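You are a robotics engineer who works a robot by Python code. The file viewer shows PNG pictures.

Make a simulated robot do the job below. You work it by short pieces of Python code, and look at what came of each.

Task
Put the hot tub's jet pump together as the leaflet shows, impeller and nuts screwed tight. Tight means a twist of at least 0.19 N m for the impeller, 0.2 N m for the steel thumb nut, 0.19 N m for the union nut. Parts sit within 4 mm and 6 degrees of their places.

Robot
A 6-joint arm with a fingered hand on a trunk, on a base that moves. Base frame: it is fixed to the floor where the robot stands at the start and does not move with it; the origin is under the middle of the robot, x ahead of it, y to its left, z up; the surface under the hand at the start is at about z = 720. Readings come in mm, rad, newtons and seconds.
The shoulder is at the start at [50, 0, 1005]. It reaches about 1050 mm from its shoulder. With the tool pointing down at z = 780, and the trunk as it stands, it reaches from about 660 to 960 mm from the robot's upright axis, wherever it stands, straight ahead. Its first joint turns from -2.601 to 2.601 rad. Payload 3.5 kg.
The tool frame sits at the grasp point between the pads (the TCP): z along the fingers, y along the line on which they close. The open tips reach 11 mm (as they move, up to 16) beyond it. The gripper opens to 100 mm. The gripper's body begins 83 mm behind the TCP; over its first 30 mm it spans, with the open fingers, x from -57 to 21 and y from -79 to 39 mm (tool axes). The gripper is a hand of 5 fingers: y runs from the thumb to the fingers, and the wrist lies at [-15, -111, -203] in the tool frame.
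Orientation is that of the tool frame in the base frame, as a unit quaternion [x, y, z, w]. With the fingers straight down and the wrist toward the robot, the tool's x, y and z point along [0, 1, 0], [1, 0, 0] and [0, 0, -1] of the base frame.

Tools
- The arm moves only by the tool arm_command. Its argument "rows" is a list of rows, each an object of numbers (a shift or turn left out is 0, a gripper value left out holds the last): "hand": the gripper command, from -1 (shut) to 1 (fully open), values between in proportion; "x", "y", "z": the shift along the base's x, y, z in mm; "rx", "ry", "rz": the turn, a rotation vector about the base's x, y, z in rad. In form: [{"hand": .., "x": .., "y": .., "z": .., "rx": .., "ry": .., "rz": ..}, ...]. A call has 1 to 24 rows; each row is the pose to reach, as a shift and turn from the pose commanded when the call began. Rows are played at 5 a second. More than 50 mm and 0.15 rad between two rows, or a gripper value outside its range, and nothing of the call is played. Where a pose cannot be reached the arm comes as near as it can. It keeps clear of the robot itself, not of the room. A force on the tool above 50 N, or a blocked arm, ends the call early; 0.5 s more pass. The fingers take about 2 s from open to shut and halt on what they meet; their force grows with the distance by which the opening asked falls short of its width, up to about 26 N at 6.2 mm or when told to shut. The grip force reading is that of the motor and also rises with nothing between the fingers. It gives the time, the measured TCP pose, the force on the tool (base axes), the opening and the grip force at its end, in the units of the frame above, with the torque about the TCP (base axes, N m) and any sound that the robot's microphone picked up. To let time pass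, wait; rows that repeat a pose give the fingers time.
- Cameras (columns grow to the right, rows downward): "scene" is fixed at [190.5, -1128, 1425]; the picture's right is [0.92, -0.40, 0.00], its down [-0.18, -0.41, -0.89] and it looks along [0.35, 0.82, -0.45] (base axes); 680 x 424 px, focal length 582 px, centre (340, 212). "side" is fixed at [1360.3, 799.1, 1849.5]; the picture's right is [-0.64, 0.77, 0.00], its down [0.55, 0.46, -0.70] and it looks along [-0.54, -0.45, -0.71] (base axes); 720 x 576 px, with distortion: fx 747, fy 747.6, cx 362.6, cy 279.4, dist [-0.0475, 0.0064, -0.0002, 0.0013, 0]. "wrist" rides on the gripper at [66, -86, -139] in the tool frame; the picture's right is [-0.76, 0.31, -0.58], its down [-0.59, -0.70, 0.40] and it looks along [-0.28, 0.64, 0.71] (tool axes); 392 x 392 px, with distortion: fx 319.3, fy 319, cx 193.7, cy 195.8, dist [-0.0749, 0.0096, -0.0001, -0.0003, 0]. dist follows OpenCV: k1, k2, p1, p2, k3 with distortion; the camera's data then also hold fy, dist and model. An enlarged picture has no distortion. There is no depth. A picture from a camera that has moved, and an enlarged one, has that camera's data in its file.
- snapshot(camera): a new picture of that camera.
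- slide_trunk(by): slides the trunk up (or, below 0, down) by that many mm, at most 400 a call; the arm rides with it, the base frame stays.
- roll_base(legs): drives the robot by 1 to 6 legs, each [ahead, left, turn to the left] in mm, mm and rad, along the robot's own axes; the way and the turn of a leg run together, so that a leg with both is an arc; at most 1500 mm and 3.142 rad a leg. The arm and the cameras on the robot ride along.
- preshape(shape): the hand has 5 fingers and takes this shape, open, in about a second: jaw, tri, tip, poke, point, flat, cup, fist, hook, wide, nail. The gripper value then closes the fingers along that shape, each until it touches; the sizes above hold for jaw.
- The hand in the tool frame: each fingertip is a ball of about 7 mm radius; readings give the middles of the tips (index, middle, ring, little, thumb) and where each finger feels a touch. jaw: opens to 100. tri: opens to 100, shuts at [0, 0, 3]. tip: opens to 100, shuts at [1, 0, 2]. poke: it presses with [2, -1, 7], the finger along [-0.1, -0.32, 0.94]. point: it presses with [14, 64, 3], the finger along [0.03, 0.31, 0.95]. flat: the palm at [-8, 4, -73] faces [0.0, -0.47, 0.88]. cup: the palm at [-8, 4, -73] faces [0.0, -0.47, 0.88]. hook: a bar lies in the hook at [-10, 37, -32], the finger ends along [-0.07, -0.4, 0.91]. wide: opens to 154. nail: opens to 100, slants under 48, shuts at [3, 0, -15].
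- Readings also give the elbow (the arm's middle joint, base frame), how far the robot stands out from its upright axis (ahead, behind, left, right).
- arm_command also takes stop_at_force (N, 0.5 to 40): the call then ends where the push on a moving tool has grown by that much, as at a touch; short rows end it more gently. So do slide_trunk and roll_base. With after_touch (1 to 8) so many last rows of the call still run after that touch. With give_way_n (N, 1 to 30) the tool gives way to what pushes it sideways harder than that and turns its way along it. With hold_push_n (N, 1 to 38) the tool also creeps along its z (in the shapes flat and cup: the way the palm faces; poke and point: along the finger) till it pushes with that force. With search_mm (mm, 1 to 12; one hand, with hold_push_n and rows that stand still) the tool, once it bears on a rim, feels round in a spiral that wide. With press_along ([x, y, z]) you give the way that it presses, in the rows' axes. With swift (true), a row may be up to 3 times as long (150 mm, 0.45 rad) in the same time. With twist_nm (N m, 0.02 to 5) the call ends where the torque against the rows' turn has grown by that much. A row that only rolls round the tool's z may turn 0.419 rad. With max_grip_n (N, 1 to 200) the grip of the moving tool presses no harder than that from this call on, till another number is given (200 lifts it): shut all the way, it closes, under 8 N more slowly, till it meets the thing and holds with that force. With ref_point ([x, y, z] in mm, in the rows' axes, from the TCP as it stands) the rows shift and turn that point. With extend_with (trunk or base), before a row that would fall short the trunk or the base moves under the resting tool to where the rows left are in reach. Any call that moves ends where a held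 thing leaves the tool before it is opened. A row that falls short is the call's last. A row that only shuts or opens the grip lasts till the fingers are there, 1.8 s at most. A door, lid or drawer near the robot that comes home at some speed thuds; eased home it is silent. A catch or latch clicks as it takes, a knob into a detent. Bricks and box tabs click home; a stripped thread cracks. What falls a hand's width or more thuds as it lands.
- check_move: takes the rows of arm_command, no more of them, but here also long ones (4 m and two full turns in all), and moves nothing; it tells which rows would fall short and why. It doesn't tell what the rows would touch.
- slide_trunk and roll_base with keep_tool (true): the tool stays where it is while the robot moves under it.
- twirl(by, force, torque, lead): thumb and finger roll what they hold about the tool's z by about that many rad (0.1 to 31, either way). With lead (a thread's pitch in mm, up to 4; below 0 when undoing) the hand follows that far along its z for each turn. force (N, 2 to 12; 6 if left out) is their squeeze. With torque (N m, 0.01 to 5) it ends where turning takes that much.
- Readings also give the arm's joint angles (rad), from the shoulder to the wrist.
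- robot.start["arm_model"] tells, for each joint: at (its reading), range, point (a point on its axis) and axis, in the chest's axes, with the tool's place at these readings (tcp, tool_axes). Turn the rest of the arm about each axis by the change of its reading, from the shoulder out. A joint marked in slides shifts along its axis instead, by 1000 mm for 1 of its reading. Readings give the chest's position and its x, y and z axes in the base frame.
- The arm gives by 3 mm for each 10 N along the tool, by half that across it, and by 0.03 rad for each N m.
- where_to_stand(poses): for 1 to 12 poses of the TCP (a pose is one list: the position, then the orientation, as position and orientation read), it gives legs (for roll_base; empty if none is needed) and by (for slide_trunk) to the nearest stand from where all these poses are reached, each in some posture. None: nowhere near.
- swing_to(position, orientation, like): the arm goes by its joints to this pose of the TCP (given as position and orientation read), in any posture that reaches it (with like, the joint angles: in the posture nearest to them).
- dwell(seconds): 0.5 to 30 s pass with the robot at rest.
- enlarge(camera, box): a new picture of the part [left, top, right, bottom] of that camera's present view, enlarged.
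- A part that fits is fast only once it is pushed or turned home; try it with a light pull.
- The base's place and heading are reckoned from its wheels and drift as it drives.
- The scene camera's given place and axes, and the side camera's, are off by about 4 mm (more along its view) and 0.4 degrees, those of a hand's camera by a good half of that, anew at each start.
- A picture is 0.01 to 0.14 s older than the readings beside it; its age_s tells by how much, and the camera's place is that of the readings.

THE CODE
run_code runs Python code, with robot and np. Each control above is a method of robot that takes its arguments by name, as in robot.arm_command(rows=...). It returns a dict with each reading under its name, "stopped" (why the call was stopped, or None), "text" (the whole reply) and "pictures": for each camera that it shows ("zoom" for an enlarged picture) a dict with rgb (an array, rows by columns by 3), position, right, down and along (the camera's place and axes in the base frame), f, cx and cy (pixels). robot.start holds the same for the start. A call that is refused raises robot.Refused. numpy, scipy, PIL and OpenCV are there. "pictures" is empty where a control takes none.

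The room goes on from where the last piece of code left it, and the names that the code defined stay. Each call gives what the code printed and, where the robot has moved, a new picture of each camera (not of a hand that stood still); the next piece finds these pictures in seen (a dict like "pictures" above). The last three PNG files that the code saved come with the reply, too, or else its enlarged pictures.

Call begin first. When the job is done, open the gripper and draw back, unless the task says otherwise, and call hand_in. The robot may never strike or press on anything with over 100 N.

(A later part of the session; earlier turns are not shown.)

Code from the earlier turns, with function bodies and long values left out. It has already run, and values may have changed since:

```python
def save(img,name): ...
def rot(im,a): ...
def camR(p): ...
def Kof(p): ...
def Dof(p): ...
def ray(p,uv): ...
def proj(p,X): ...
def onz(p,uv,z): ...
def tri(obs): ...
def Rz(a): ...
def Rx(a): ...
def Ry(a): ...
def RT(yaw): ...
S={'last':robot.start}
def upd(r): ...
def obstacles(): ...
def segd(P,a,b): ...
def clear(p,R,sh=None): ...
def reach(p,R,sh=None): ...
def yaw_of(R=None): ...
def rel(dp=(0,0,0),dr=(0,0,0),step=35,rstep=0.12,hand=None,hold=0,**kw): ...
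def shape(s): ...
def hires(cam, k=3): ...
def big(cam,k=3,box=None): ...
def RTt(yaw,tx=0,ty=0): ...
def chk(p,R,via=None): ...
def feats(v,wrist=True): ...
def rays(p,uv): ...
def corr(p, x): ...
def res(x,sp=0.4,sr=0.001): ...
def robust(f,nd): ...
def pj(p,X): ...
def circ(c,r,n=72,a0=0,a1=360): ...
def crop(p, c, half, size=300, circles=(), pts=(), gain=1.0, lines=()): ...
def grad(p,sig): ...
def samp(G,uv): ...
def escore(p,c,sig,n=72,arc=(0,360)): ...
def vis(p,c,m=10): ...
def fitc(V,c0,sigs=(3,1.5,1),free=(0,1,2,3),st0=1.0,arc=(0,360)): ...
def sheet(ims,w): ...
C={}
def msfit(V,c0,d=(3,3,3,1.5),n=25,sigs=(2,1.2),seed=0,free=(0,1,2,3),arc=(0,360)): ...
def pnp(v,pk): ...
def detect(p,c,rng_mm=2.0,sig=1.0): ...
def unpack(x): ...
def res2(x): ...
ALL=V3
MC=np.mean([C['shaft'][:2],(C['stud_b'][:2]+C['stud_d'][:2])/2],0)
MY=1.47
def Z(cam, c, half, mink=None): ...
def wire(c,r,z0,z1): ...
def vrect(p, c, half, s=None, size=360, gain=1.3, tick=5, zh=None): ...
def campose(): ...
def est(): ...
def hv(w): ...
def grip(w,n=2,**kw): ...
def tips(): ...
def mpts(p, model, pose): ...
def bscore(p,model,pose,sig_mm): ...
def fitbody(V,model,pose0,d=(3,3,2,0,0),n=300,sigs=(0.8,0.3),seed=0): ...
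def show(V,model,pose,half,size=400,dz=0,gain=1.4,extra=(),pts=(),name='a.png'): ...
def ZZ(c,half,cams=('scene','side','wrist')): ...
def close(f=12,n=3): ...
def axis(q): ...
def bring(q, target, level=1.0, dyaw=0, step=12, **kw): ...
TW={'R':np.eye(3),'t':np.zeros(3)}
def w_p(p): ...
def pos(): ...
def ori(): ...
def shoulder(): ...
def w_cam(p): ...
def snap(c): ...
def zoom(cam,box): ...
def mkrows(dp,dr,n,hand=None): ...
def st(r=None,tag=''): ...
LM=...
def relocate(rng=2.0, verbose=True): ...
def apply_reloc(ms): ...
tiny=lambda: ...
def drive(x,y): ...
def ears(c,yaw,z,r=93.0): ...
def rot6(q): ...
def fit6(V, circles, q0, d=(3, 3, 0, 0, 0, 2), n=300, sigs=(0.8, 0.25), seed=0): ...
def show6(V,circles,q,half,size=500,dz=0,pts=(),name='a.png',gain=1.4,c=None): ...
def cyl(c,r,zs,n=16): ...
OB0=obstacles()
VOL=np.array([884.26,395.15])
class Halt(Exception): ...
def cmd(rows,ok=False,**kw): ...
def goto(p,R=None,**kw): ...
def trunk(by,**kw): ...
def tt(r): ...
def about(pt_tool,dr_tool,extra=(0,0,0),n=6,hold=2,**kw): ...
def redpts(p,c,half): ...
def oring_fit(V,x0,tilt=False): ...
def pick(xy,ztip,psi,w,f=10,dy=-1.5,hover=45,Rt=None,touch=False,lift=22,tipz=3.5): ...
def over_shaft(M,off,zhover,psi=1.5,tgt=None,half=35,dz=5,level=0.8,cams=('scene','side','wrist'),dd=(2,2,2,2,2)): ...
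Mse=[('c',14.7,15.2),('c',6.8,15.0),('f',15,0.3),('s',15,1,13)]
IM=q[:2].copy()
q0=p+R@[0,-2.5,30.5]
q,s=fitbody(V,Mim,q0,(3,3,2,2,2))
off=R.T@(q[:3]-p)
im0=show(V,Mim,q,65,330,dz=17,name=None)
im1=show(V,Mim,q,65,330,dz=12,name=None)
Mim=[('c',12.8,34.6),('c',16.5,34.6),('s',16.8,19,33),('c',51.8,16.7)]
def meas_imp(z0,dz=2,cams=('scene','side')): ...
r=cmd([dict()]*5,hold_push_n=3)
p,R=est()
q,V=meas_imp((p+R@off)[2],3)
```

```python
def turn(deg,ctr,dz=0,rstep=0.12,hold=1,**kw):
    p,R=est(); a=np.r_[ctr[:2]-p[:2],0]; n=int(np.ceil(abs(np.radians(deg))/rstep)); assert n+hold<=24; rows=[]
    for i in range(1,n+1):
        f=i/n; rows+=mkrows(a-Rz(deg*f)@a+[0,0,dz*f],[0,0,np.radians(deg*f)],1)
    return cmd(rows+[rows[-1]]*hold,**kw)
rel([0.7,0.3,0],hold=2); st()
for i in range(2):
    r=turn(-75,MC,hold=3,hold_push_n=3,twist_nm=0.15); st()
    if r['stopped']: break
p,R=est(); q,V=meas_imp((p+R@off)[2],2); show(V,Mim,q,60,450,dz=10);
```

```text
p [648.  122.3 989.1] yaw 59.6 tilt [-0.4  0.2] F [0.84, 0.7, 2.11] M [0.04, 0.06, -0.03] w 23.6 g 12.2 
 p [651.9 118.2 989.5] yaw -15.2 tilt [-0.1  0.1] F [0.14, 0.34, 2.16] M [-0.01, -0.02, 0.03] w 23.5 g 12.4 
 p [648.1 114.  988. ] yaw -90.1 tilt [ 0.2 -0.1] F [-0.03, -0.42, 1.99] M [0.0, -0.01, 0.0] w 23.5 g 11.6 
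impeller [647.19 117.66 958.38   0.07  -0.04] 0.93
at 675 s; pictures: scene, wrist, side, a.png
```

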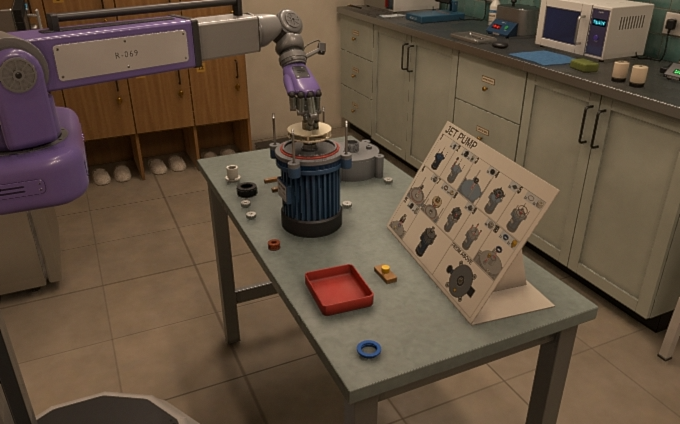

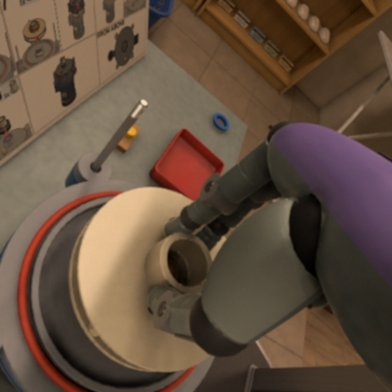

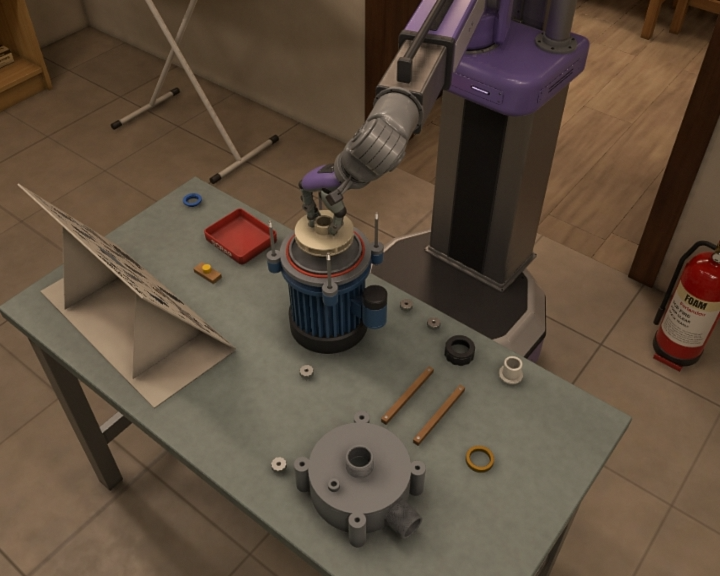

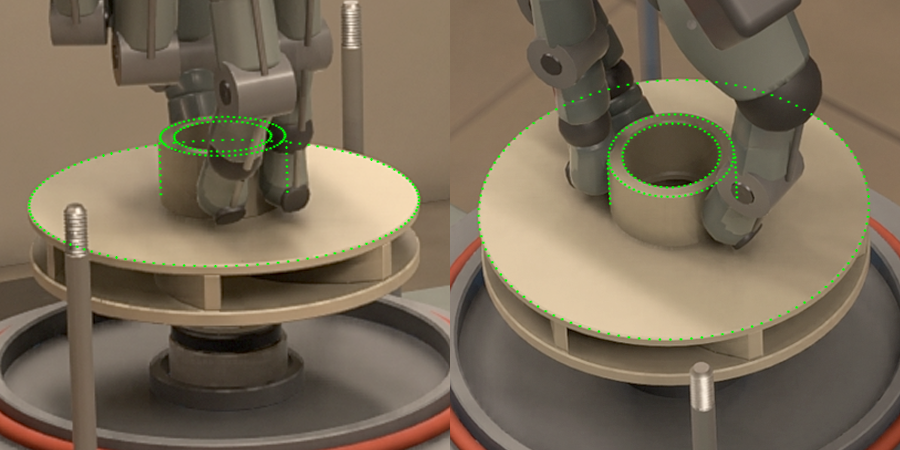

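```python
r=rel([0,0,2.0],step=0.7,hold=3); st(); rel([0,0,-1.2],hold=1)
r=grip(48,2,ok=True); rel([0,0,22],step=8); st(); turn(85,MC); shape('tip'); grip(46,max_grip_n=200)
q,V=meas_imp(958.4)
R=RT(-5); goto(np.r_[MC,958.4+27.5]-R@[0.5,0,3],R,step=6); st()
r=upd(robot.twirl(by=6.3,force=6,torque=0.12,lead=1.25)); print(r['text'])
q,V=meas_imp(957.2); show(V,Mim,q,60,450,dz=10);
```

```text
p [647.9 114.2 988.5] yaw -90.1 tilt [ 0.2 -0.1] F [1.37, -1.92, -1.93] M [-0.01, 0.01, 0.05] w 23.8 g 11.6 
 p [ 646.6  113.7 1011.4] yaw -90.1 tilt [0.2 0. ] F [0.9, 0.2, -0.1] M [-0.04, 0.0, -0.01] w 48.4 g 0.0 
impeller [647.2  117.78 958.5    0.16   0.05] 1.16
 p [647.  115.9 989.8] yaw -4.8 tilt [-0.2 -0.5] F [0.7, 0.1, 0.1] M [0.01, -0.01, 0.0] w 54.0 g 0.1 
time: 713.2
position: [644.3, 106.8, 988.1]
orientation: [0.741, 0.672, -0.004, 0.003]
ft_force: [0.1, 0.3, -0.2]
mean force: [-2.72, -0.01, -0.22]
moment: [0.01, 0.0, 0.0]
gripper_width: 41.9
grip_force: 0.0
shape: tip
fingertips: [[8.2, 26.2, 4.6], [-9.2, -13.1, -38.3], [-23.1, -18.2, -44.3], [-33.4, -14.9, -54.5], [-6.9, -23.3, 2.3]]
joint angles: [-0.211, 1.553, 0.0, 0.01, -0.23, -0.946, 0.379]
elbow: [430.7, 83.7, 1193.7]
trunk travel left (down, up): [-696.0, 14.0]
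robot x, y, heading: [4.2, 10.1, -0.008]
stands out: [684.0, 310.0, 310.0, 310.0]
chest position: [0.0, 6.4, 1200.1]
chest axes: [[1.0, -0.0082, -0.0006], [0.0082, 1.0, -0.0009], [0.0006, 0.0009, 1.0]]
stops so far: 1, the hardest at 55 N
fingers rolled: 6.266
strokes: 11
impeller [647.12 117.86 956.66   0.05   0.1 ] 1.06
at 713 s; pictures: scene, wrist, side, a.png
```

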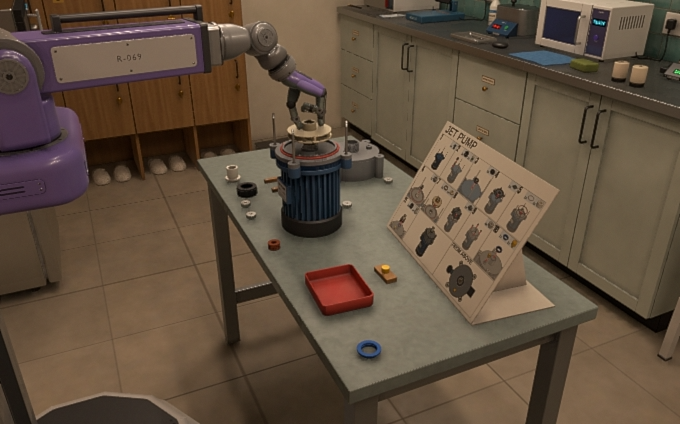

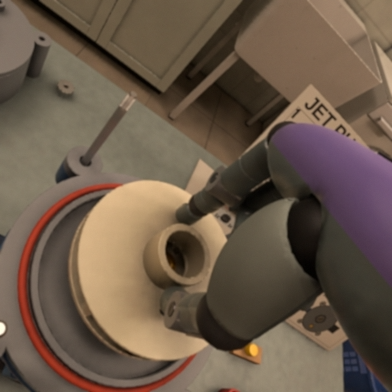

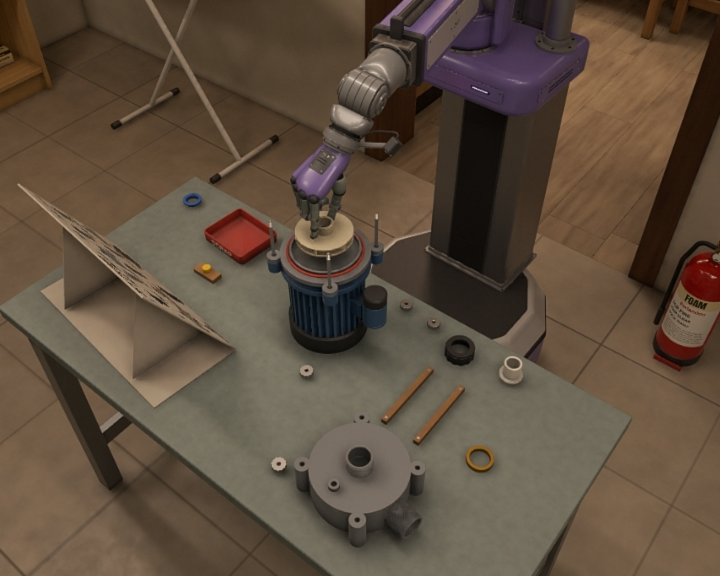

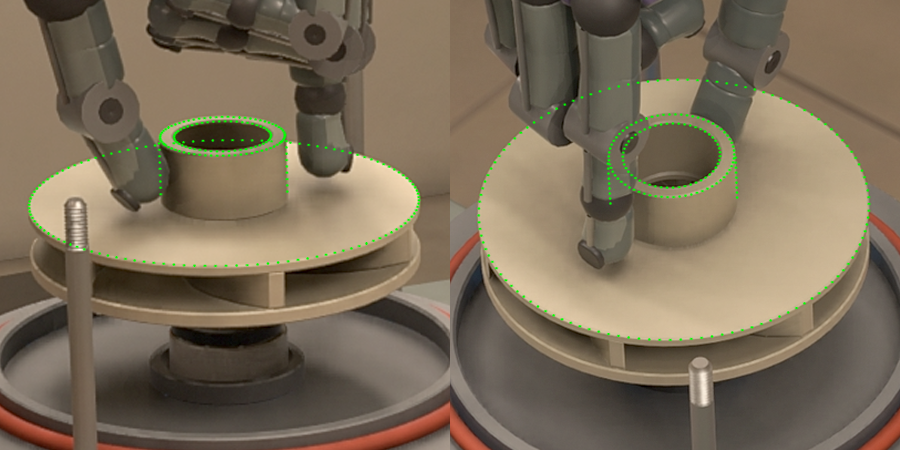

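```python
def tw(by,**kw):
    r=upd(robot.twirl(by=by,**kw)); st(); return r
for i in range(3):
    r=tw(6.3,force=6,torque=0.1,lead=1.6); z0=q[2]
    q,V=meas_imp(z0-1.2,2)
    if r['stopped'] or r.get('fingers rolled',6)<5.5: break
print(r['text'][-400:]); show(V,Mim,q,60,450,dz=10);
```

```text
p [646.1 116.5 986.5] yaw -4.8 tilt [-0.2 -0.5] F [-2.3, 0.19, 0.13] M [0.02, 0.02, -0.02] w 34.0 g 0.0 fingers rolled: 6.283| strokes: 11
impeller [647.19 117.85 954.9    0.07   0.09] 1.09
 p [645.8 116.6 986.4] yaw -4.8 tilt [-0.2 -0.5] F [-0.19, -0.22, 0.15] M [-0.01, 0.05, -0.02] w 37.9 g 0.1 fingers rolled: 3.648| strokes: 6| stopped: the twist at the wrist rose to the torque asked for
impeller [647.09 117.83 954.06   0.05   0.13] 1.1
 [431.5, 85.3, 1192.0]
trunk travel left (down, up): [-696.0, 14.0]
robot x, y, heading: [4.2, 10.1, -0.008]
stands out: [684.0, 310.0, 310.0, 310.0]
chest position: [0.0, 6.4, 1200.1]
chest axes: [[1.0, -0.0081, -0.0006], [0.0081, 1.0, -0.0009], [0.0006, 0.0009, 1.0]]
stops so far: 1, the hardest at 55 N
fingers rolled: 3.648
strokes: 6
stopped: the twist at the wrist rose to the torque asked for
at 754 s; pictures: scene, wrist, side, a.png
```

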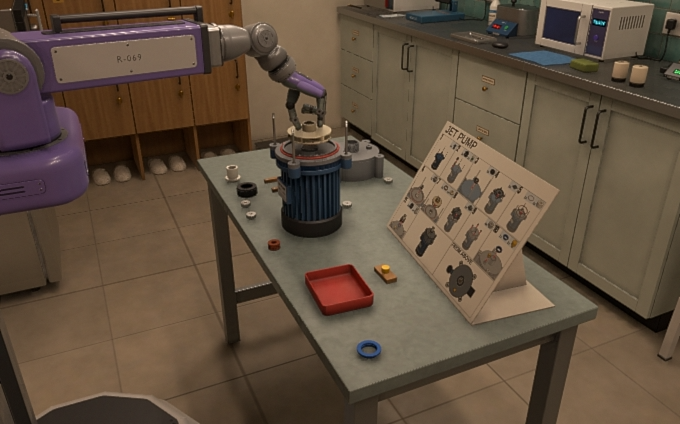

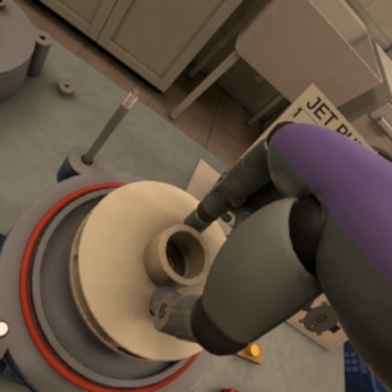

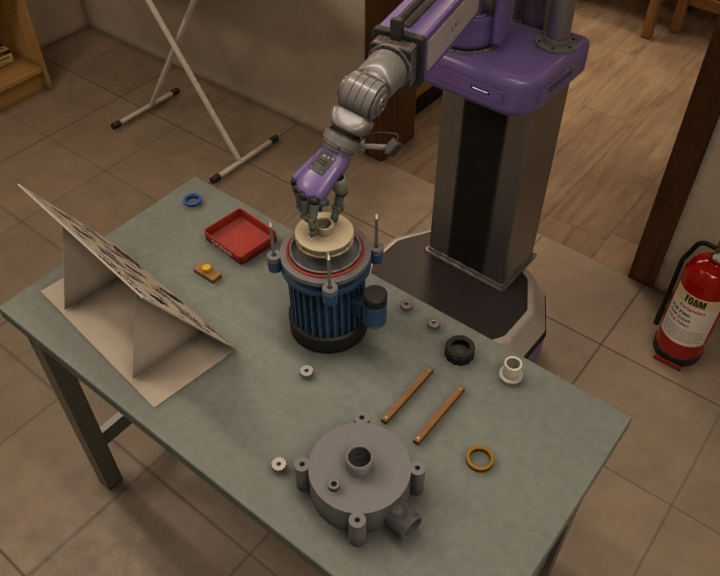

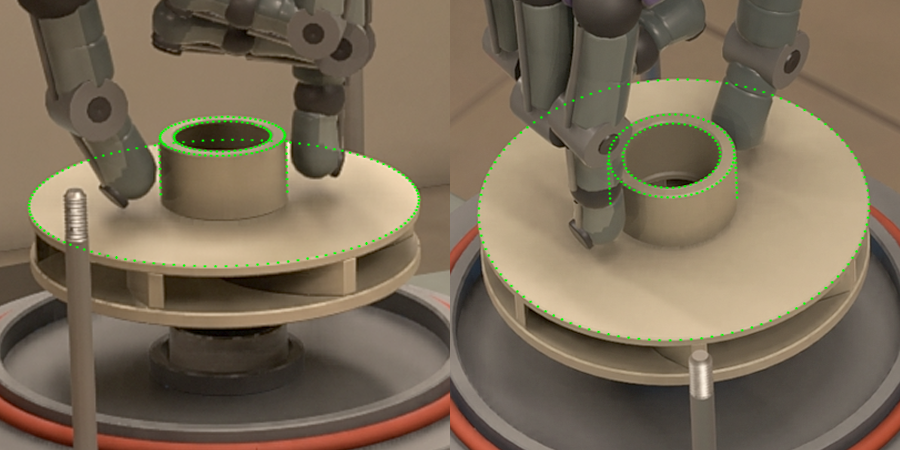

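```python
def mz(ctr,n=4):
    p,_=est(); ms=[]; fs=[]
    for i in range(n):
        r=cmd([dict()]); F=TW['R']@np.array(r['ft_force']); M=TW['R']@np.array(r['moment']); d=(p[:2]-ctr[:2])/1000
        ms.append(M[2]+d[0]*F[1]-d[1]*F[0]); fs.append(F)
    return float(np.mean(ms)),np.mean(fs,0)
def tighten(ctr,target,step=4,maxdeg=70):
    done=0; log=[]
    while done<maxdeg:
        r=turn(-step,ctr,rstep=0.05,hold=1); done+=step; m,F=mz(ctr,3); log.append((done,round(m,3)))
        if m>=target:
            m,F=mz(ctr,5); log.append(('check',round(m,3)))
            if m>=target-0.015: break
    print(log,'F',F.round(1),'w',S['last']['gripper_width'],'g',S['last']['grip_force']); st(); return m
rel([0,0,25],step=8); shape('tri'); grip(48,max_grip_n=200)
R=RT(30); goto(np.r_[MC,954+27.5+20]-R@[0,-3.5,3.5],R); goto(np.r_[MC,954+27.5]-R@[0,-3.5,3.5],R,step=5)
print('zero',mz(MC)); r=close(24,5); print('gripped',mz(MC))
m=tighten(MC,0.28)
```

```text
zero (0.0024506054796348906, array([ 0.02,  0.  , -0.3 ]))
closed: w 21.6 g 24.1 tips [[9.0, 14.9, 3.2], [-5.9, 15.6, 2.6], [0.8, -25.3, 3.0]] touch [[8.3, 10.5, 3.7], [-6.1, 11.7, 3.3], None, None, [0.4, -20.2, 3.7]] 
gripped (-0.10458290601162246, array([ 0.93, -0.06,  0.2 ]))
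[(4, 0.04), (8, 0.119), (12, 0.243), (16, 0.271), (20, 0.216), (24, 0.343), ('check', 0.357)] F [-0.5 -1.1 -0.2] w 19.1 g 24.0
 p [649.4 119.6 983.8] yaw 6.6 tilt [0.1 0.2] F [-1.65, -1.16, -0.45] M [0.01, -0.01, 0.37] w 19.1 g 24.0
at 780 s; pictures: scene, wrist, side
```

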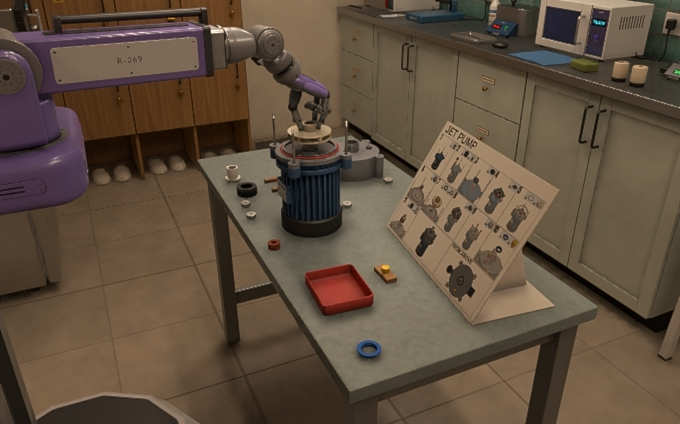

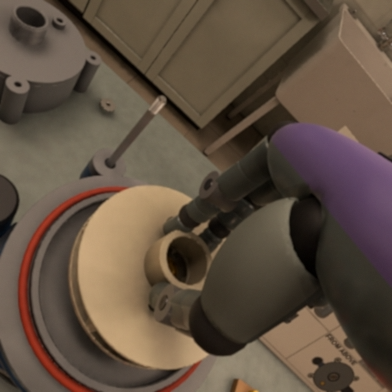

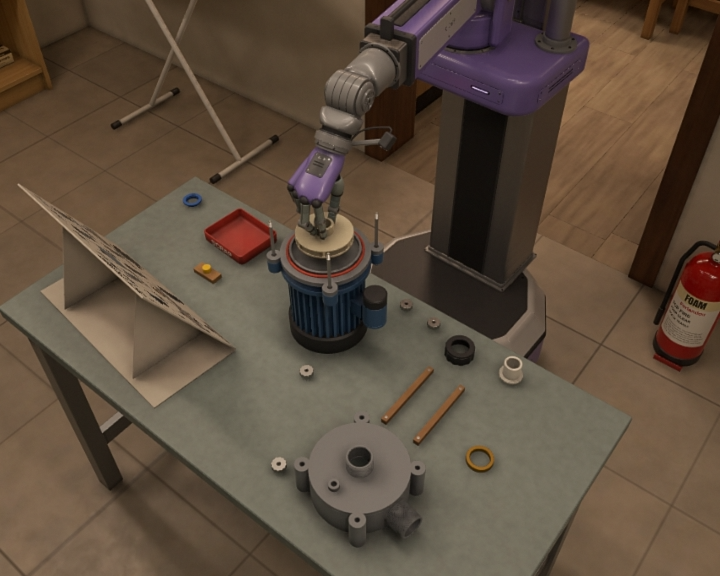

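```python
r=cmd([dict(hand=hv(w)) for w in (30,36,48,48)],ok=True); st(); rel([0,0,45],step=10,stop_at_force=4); q,V=meas_imp(954); IMZ=q[2]
goto([670,200,1070],10); goto([700,440,950],30); WE=C['wear_i'][:2].copy(); LM.pop('wear_i',None)
grip(62,max_grip_n=200); R=RT(35)@Rx(-0.7); o=np.array([0,-2,3.5]); goto(np.r_[WE,775]-R@o,R)
Mwe=[('c',23.4,9),('c',18.2,8.7),('f',23.5,0.3),('s',23.5,1,8)]
V=ZZ([*WE,725],35,('side','wrist')); q,s=fitbody(V,Mwe,[*WE,719.9],(1.5,1.5,1,0,0)); print(q,s); im0=show(V,Mwe,q,35,330,dz=5,name=None)
def pick_low(xy,R,o,f=7,lift=22):
    goto(np.r_[xy,740]-R@o,R,step=12); r=rel([0,0,-16],step=1,stop_at_force=2,hold=2); r=cmd([dict()]*3,hold_push_n=2); st(); print('tips z',tips()[[0,1,4],2],r.get('touch'))
    r=cmd([dict(hand=-1)]*7,max_grip_n=f,hold_push_n=2); st(); print([r['fingertips'][i] for i in (0,1,4)],r.get('touch'))
    r=rel([0,0,lift],step=4,hold=2); st(); print([r['fingertips'][i] for i in (0,1,4)],r.get('touch'))
pick_low(WE,R,o)
p,R=est(); q0=p+R@[0,-4,12]; V=ZZ(q0+[0,0,5],35,('side','wrist'))
q,s=fitbody(V,Mwe,q0,(3,3,2,2,2)); off=R.T@(q[:3]-p); print(q,s,off); save(np.hstack([im0,show(V,Mwe,q,35,330,dz=5,name=None)]),'a.png')
```

```text
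p [649.7 119.7 984. ] yaw 5.9 tilt [-0.   0.2] F [-0.52, -0.07, 0.32] M [0.0, 0.04, -0.01] w 49.7 g 0.1 
impeller [647.14 117.8  954.04   0.13   0.01] 1.17
[714.99 521.86 719.68   0.     0.  ] 0.8220326316133756
 p [717.1 520.3 732.9] yaw 34.8 tilt [0.6 0.2] F [0.67, 0.16, 1.95] M [-0.02, 0.05, 0.01] w 61.8 g 0.0 
tips z [728.2  728.44 729.3 ] [None, None, None, None, [4.6, -42.6, 12.3]]
 p [717.3 522.  732.8] yaw 34.8 tilt [0.6 0.2] F [-0.37, -0.07, 1.54] M [0.01, 0.05, 0.0] w 39.5 g 6.8 
[[9.5, 25.1, 3.6], [-8.9, 23.6, 3.9], [-0.2, -33.1, 3.1]] [[8.2, 20.2, 3.7], [-7.1, 18.9, 4.0], None, None, [0.9, -28.3, 3.1]]
 p [717.1 521.  753.7] yaw 34.8 tilt [0.8 0.2] F [0.34, -0.02, -0.44] M [0.0, -0.03, 0.0] w 39.5 g 7.6 
[[9.5, 25.1, 3.6], [-8.9, 23.6, 3.9], [-0.2, -33.1, 3.1]] [[8.3, 20.3, 3.2], [-6.9, 18.0, 4.4], None, None, [0.5, -26.3, 3.0]]
[712.77 521.54 742.59   1.21  -1.64] 0.7009096338146158 [ 3.   -3.58 10.97]
at 803 s; pictures: scene, wrist, side, a.png
```

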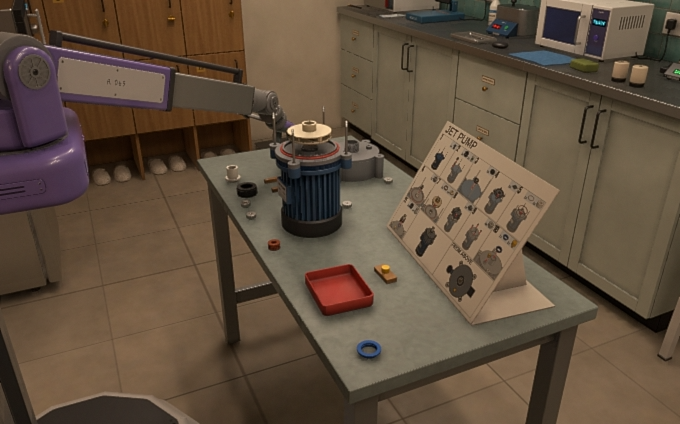

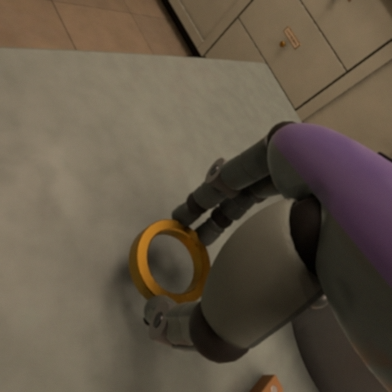

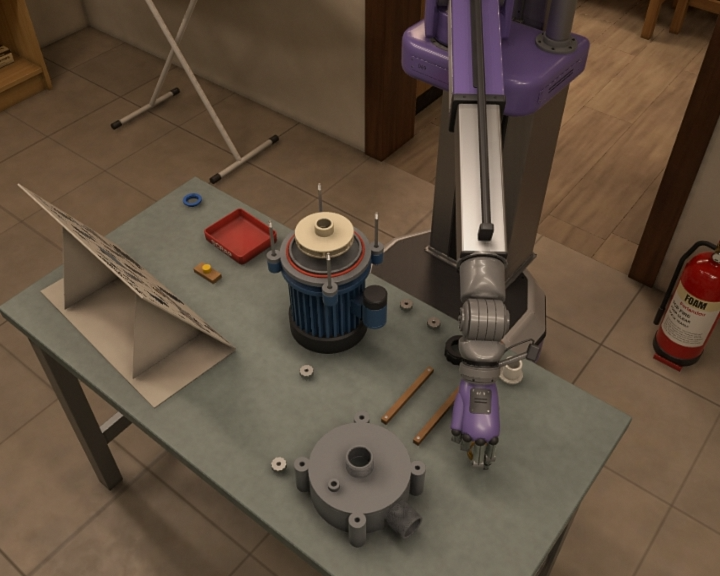

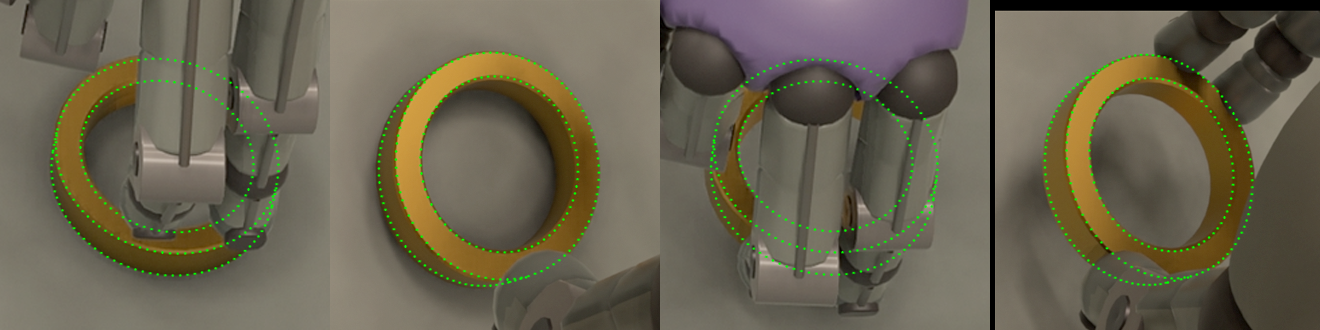

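```python
off=np.array([1,-4,12.]); goto([700,450,900],25,fix=0); goto([680,260,1060],5,fix=0)
q,V=over_shaft(Mwe,off,998,half=40,dd=(3,3,2,2,2)); show(V,Mwe,q,40,400,dz=0);
```

```text
hover [647.4  117.43 998.68  -0.84  -1.01] 0.86
aligned [647.3  117.67 995.94   0.26  -0.44] 0.87
at 810 s; pictures: scene, wrist, side, a.png
```

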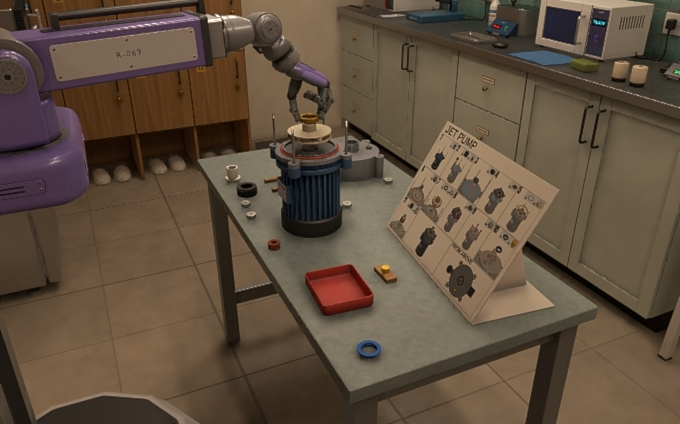

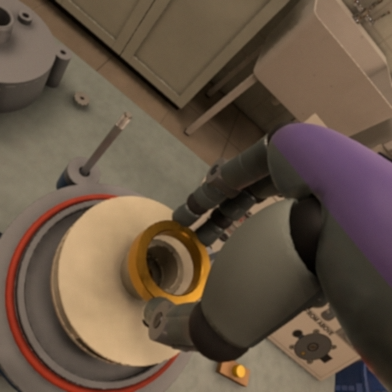

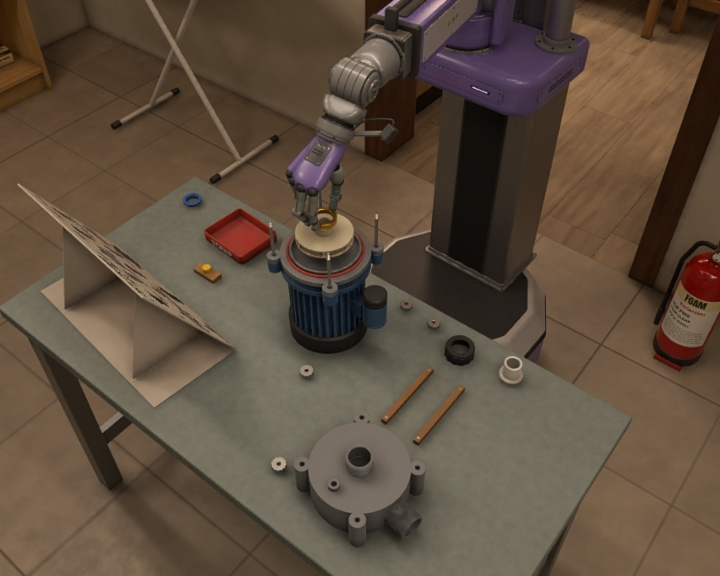

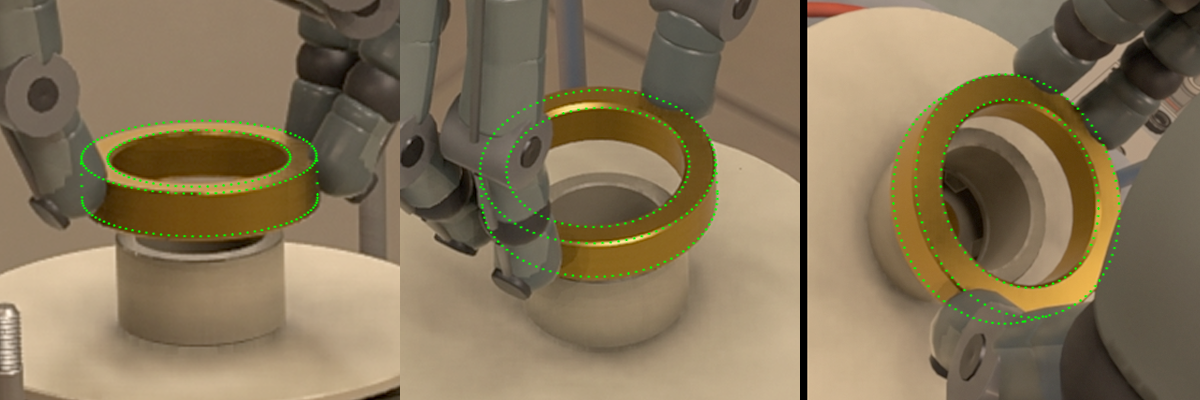

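```python
r=rel([0,0,-28],step=1.3,stop_at_force=2.5,hold=2); st()
p,R=est(); assert p[2]<986
r=cmd([dict(hand=hv(w)) for w in (44,48,52,60,60)],ok=True); rel([0,0,50],step=8,stop_at_force=4); goto([670,200,1080],0)
V=ZZ([*MC,978],35,('scene','side')); q,s=fitbody(V,[('c',23.4,9),('f',23.5,0.3),('s',23.5,1,8)],[*MC,971],(1.5,1.5,2,1,1)); print('wear ring',q,s); im0=show(V,Mwe,q,35,330,dz=5,name=None)
c=np.r_[VOL,800]; im1=vrect(Z('scene',c,40),c,36,size=660,zh=18,gain=1.4)
save(np.hstack([im0,im1]),'a.png')
V=[ALL[i] for i in (0,1,4,5,13)]
for k,c in [('v_top',[*VOL,790,82]),('v_in_o',[*VOL,815,21]),('v_in_i',[*VOL,815,17.8])]:
    C[k],s=msfit(V,c,(0,0,2,1.5),free=(2,3)); print(k,C[k],round(s,2))
c=np.r_[VOL,770]; save(crop(Z('side',c,125),c,125,700,[C['v_top'],C['v_in_o'],(*VOL,720,83)],gain=1.4),'b.png')
```

```text
p [652.1 115.9 982.8] yaw 0.8 tilt [-0.7 -1.1] F [0.2, -0.2, 0.4] M [0.0, -0.02, -0.01] w 39.8 g 7.1 stopped in row 22: the force on the tool changed by as much as was asked; the commanded pose now lies on the row's line, as far along as the tool got
wear ring [648.   116.73 970.81  -1.24   1.01] 0.9921796157488321
v_top [884.26 395.15 786.97  82.77] 0.9
v_in_o [884.26 395.15 814.5   17.88] 1.37
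v_in_i [884.26 395.15 814.52  17.88] 1.37
at 822 s; pictures: scene, wrist, side, a.png, b.png
```

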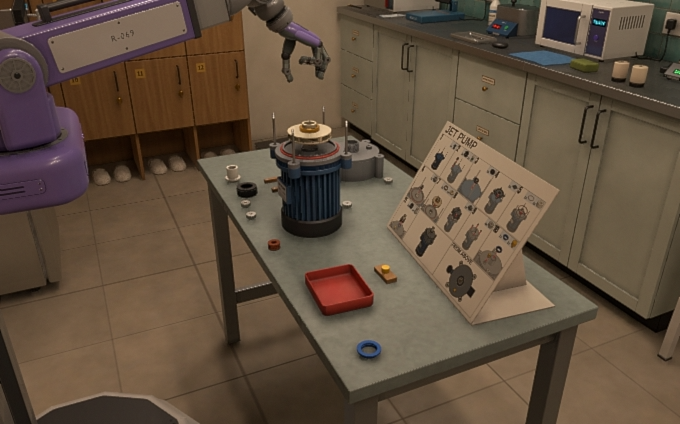

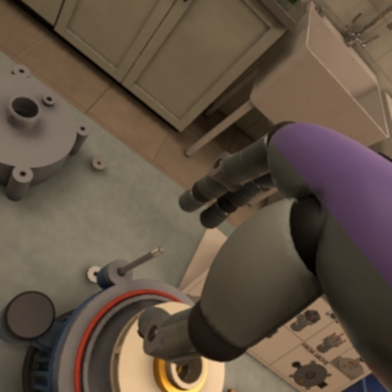

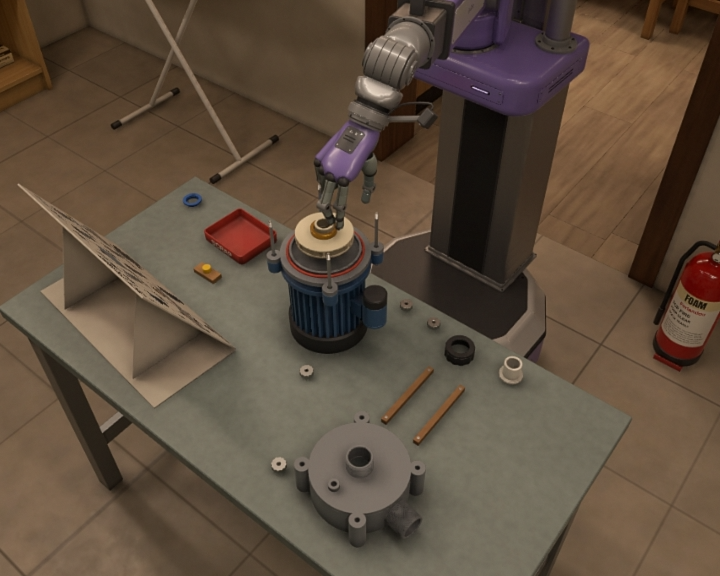

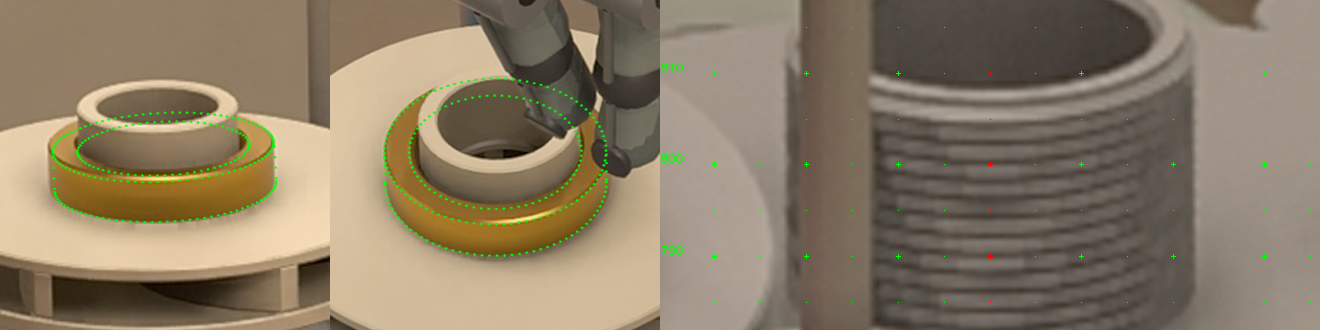

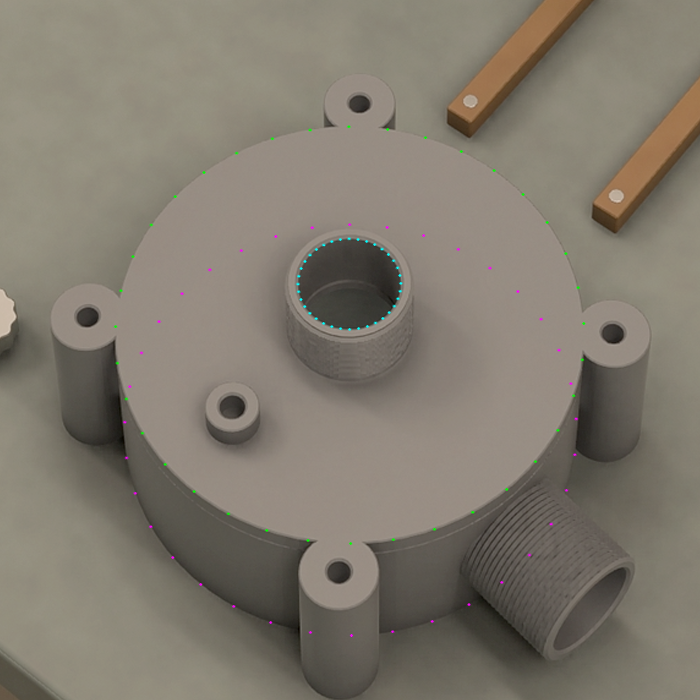

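```python
LM.pop('shaft',None)
goto([670,60,1090],0); drive(100,400)
goto([740,330,1090],RTt(-10,10)); m1=relocate(12); apply_reloc([m1])
goto([760,330,1090],RTt(-40,8)); m2=relocate(); goto([780,380,1040],RTt(10,12)); m3=relocate(); apply_reloc([m2,m3]); tiny()
print(shoulder())
for p,psi in [([884,395,802],55),([884,395,900],55),([850,380,1000],-20),([780,300,1100],-90),([647,117,1100],-116),([647,117,1005],-116)]: print(p,psi,reach(np.array(p,float),RT(psi)),round(clear(np.array(p,float),RT(psi))))
```

```text
p [ 760.4  449.  1090.6] yaw -0.3 tilt [0.2 0. ] F [0.6, 0.2, -0.8] M [0.0, 0.01, 0.01] w 58.9 g 0.1 
[95.8, 393.8, -0.012]
landmarks 7 res [0.  0.1 0.1 0.2 0.2 0.2 0.2] true-est [0.11 4.78 0.75] dyaw 0.29
TW [5.97 1.4  0.  ] 1.1069726866247314
landmarks 5 res [0.1 0.1 0.1 0.2 0.2] true-est [-0.36  0.72  0.04] dyaw 0.03
landmarks 7 res [0.1 0.1 0.1 0.1 0.2 0.2 0.3] true-est [-0.1   0.44  0.4 ] dyaw 0.01
TW [5.86 1.73 0.  ] 1.1256419908053392
[ 145.53  401.05 1199.66]
[884, 395, 802] 55 {'ext': 722, 'elev': -16, 'j6': 62} 63
[884, 395, 900] 55 {'ext': 702, 'elev': -8, 'j6': 68} 113
[850, 380, 1000] -20 {'ext': 595, 'elev': 0, 'j6': 56} 201
[780, 300, 1100] -90 {'ext': 628, 'elev': 9, 'j6': 98} 223
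[647, 117, 1100] -116 {'ext': 575, 'elev': 10, 'j6': 103} 175
[647, 117, 1005] -116 {'ext': 565, 'elev': 1, 'j6': 95} 87
at 834 s; pictures: scene, wrist, side, a.png
```

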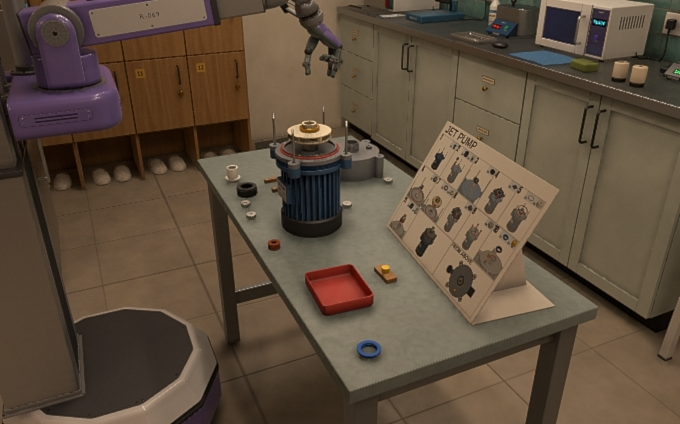

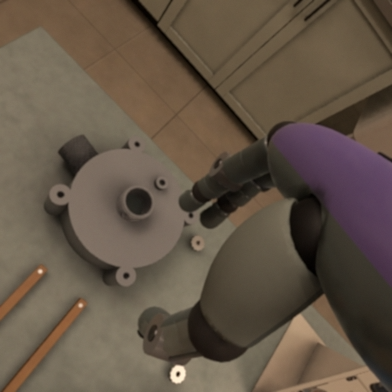

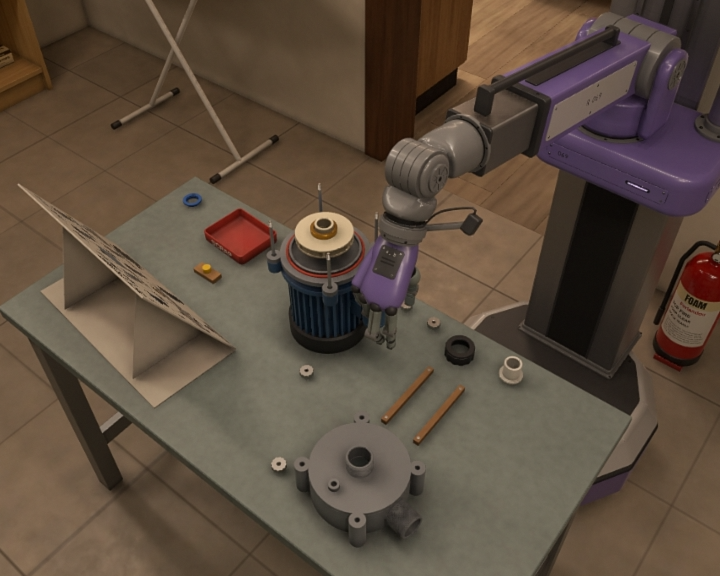

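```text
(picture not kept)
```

```python
for k in ('ve1','ve2','ve3','ve4','boss_i','vol_i'): LM.pop(k,None)
OBS=OB0
Mvo=[(*e,3.8) for e in ears([0,0],0,66.8)]+[(0,0,67.2,82.8),(55,0,76.9,4.3),(0,0,94.7,17.8)]
V=ZZ([*VOL,780],120,('scene','side')); q,s=fit6(V,Mvo,[*VOL,719.85,0,0,-7.5],(1,1,1,0,0,1),n=200); print(q,s); VQ=q.copy()
goto([860,395,930],40); pick(VQ[:2],798.5,55,60,f=200,dy=-2.5,hover=50,lift=10)
r=upd(robot.dwell(seconds=3)); st(); print([r['fingertips'][i] for i in (0,1,4)],r.get('touch'))
V=ZZ([*VOL,790],120); q,s=fit6(V,Mvo,VQ+[0,0,8,0,0,0],(4,4,3,3,3,5),n=4000); print(q,s); show6(V,Mvo,q,120,450,dz=60);
```

```text
[884.28 395.05 719.76   0.     0.    -7.47] 1.1109969688141716
 p [885.  395.4 802.1] yaw 54.8 tilt [ 0.  -0.3] F [-0.45, 0.36, -0.09] M [0.01, 0.01, 0.0] w 58.9 g 0.0 
tips z [798.34 797.99 799.37] None
closed: w 31.4 g 25.8 tips [[9.7, 23.6, 4.3], [-10.2, 21.6, 4.0], [-0.8, -28.5, 2.5]] touch [[8.3, 19.2, 4.0], [-8.7, 17.3, 3.9], None, None, [-0.4, -23.6, 3.3]] 
 p [884.4 397.  812.2] yaw 55.0 tilt [0. 0.] F [-0.08, 0.02, -8.46] M [-0.03, -0.04, 0.0] w 30.7 g 26.5 
[[8.1, 18.9, 3.8], [-9.5, 18.1, 4.1], None, None, [1.1, -24.6, 2.5]]
 p [884.4 397.1 811.7] yaw 55.0 tilt [0. 0.] F [0.12, 0.04, -8.64] M [-0.01, 0.01, 0.04] w 30.6 g 25.7 
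[[8.0, 23.1, 4.6], [-10.2, 21.6, 4.0], [0.0, -28.3, 2.7]] [[7.2, 19.1, 3.4], [-8.9, 18.4, 3.5], None, None, [1.1, -24.7, 3.0]]
[885.48 395.18 728.97  -0.88  -0.08  -9.07] 0.8279033828818152
at 848 s; pictures: scene, wrist, side, a.png
```

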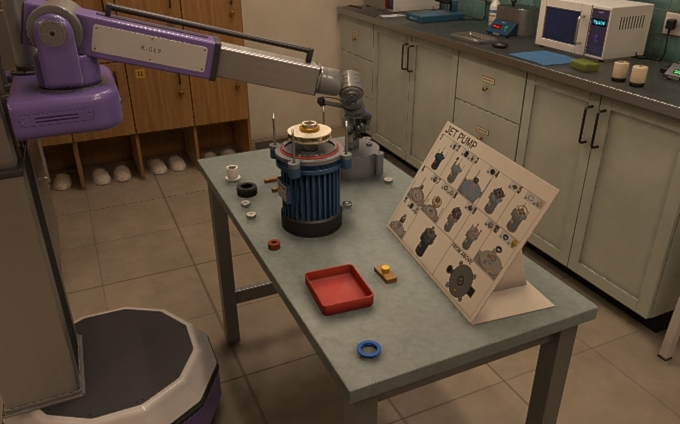

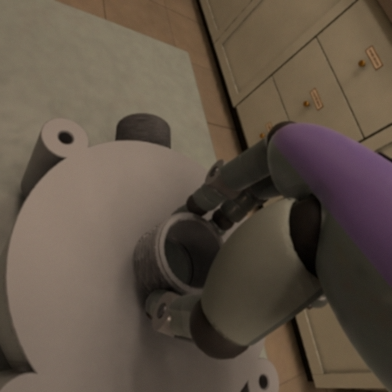

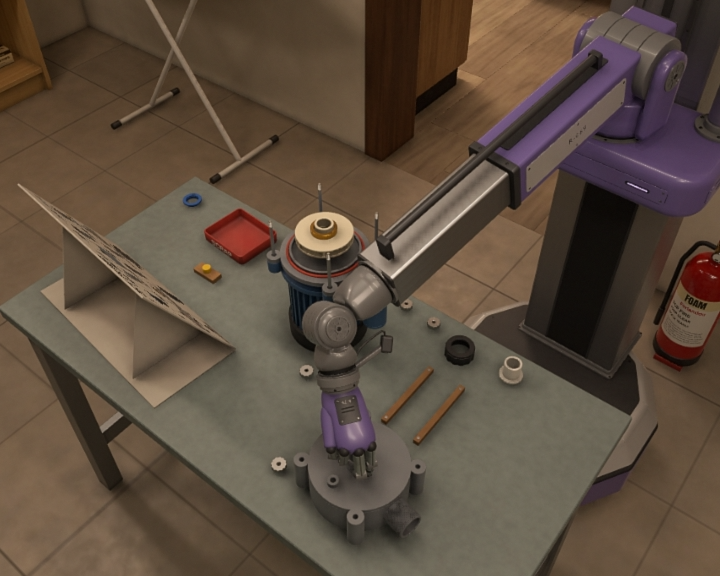

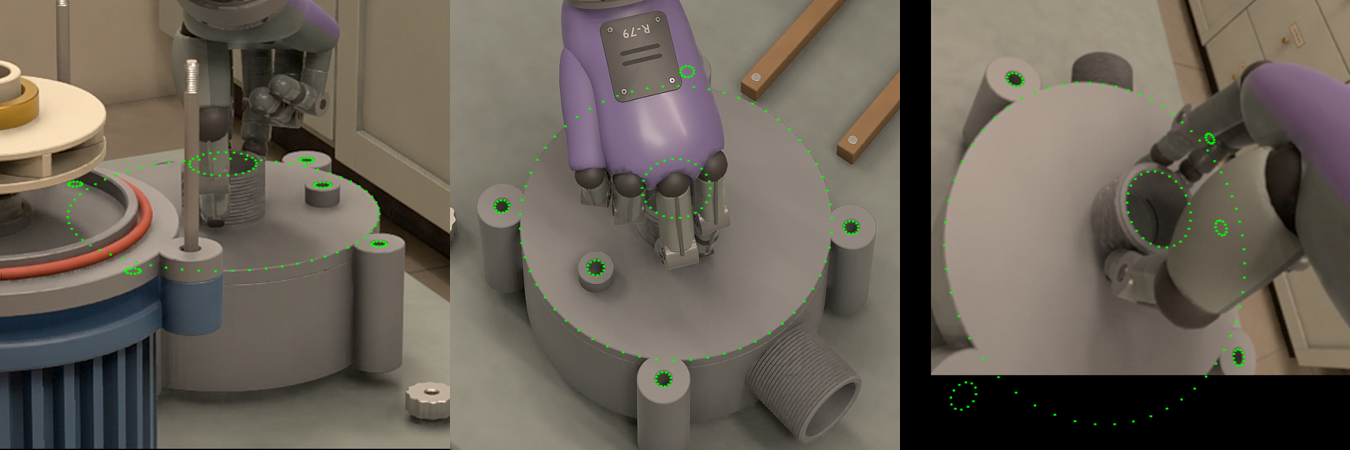

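```python
p,R=est(); offV=R.T@(q[:3]-p); dyawV=q[5]-yaw_of(R); print(offV,dyawV); VY=MY-180
goto([875,400,880],50,step=15,fix=0); goto([860,400,990],-30,step=20,rstep=0.09,fix=0); st()
psi2=VY-dyawV; print(psi2); R=RT(psi2)
goto([840,370,1110],R,step=20,rstep=0.09,fix=0); st(); print(S['last'].get('touch'))
p,R1=est(); V=ZZ(p+[0,0,-20],125,('scene','side')); 
try:
    q,s=fit6(V,Mvo,np.r_[p+R1@offV,0,0,VY],(3,3,3,2,2,3),n=3000); print(q,s,R1.T@(q[:3]-p)); show6(V,Mvo,q,120,450,dz=50)
except Exception as e: print(e)
```

```text
[-1.28 -0.92 82.64] -64.12899559321892
 p [859.8 401.2 991.4] yaw -30.6 tilt [0. 0.] F [-0.5, 0.4, -8.7] M [-0.03, 0.04, -0.01] w 29.8 g 25.8 
-114.40100440678108
 p [ 841.3  370.3 1110.1] yaw -114.3 tilt [ 0.  -0.5] F [0.6, -0.6, -8.2] M [-0.01, -0.01, 0.03] w 28.5 g 25.3 
[[8.1, 18.6, 4.1], [-8.5, 17.8, 4.2], None, None, [-0.5, -24.3, 2.2]]
[ 842.21  371.23 1026.47    0.87   -0.13 -177.04] 0.9615107005317114 [ 0.2  -1.5  83.61]
at 858 s; pictures: scene, wrist, side, a.png
```

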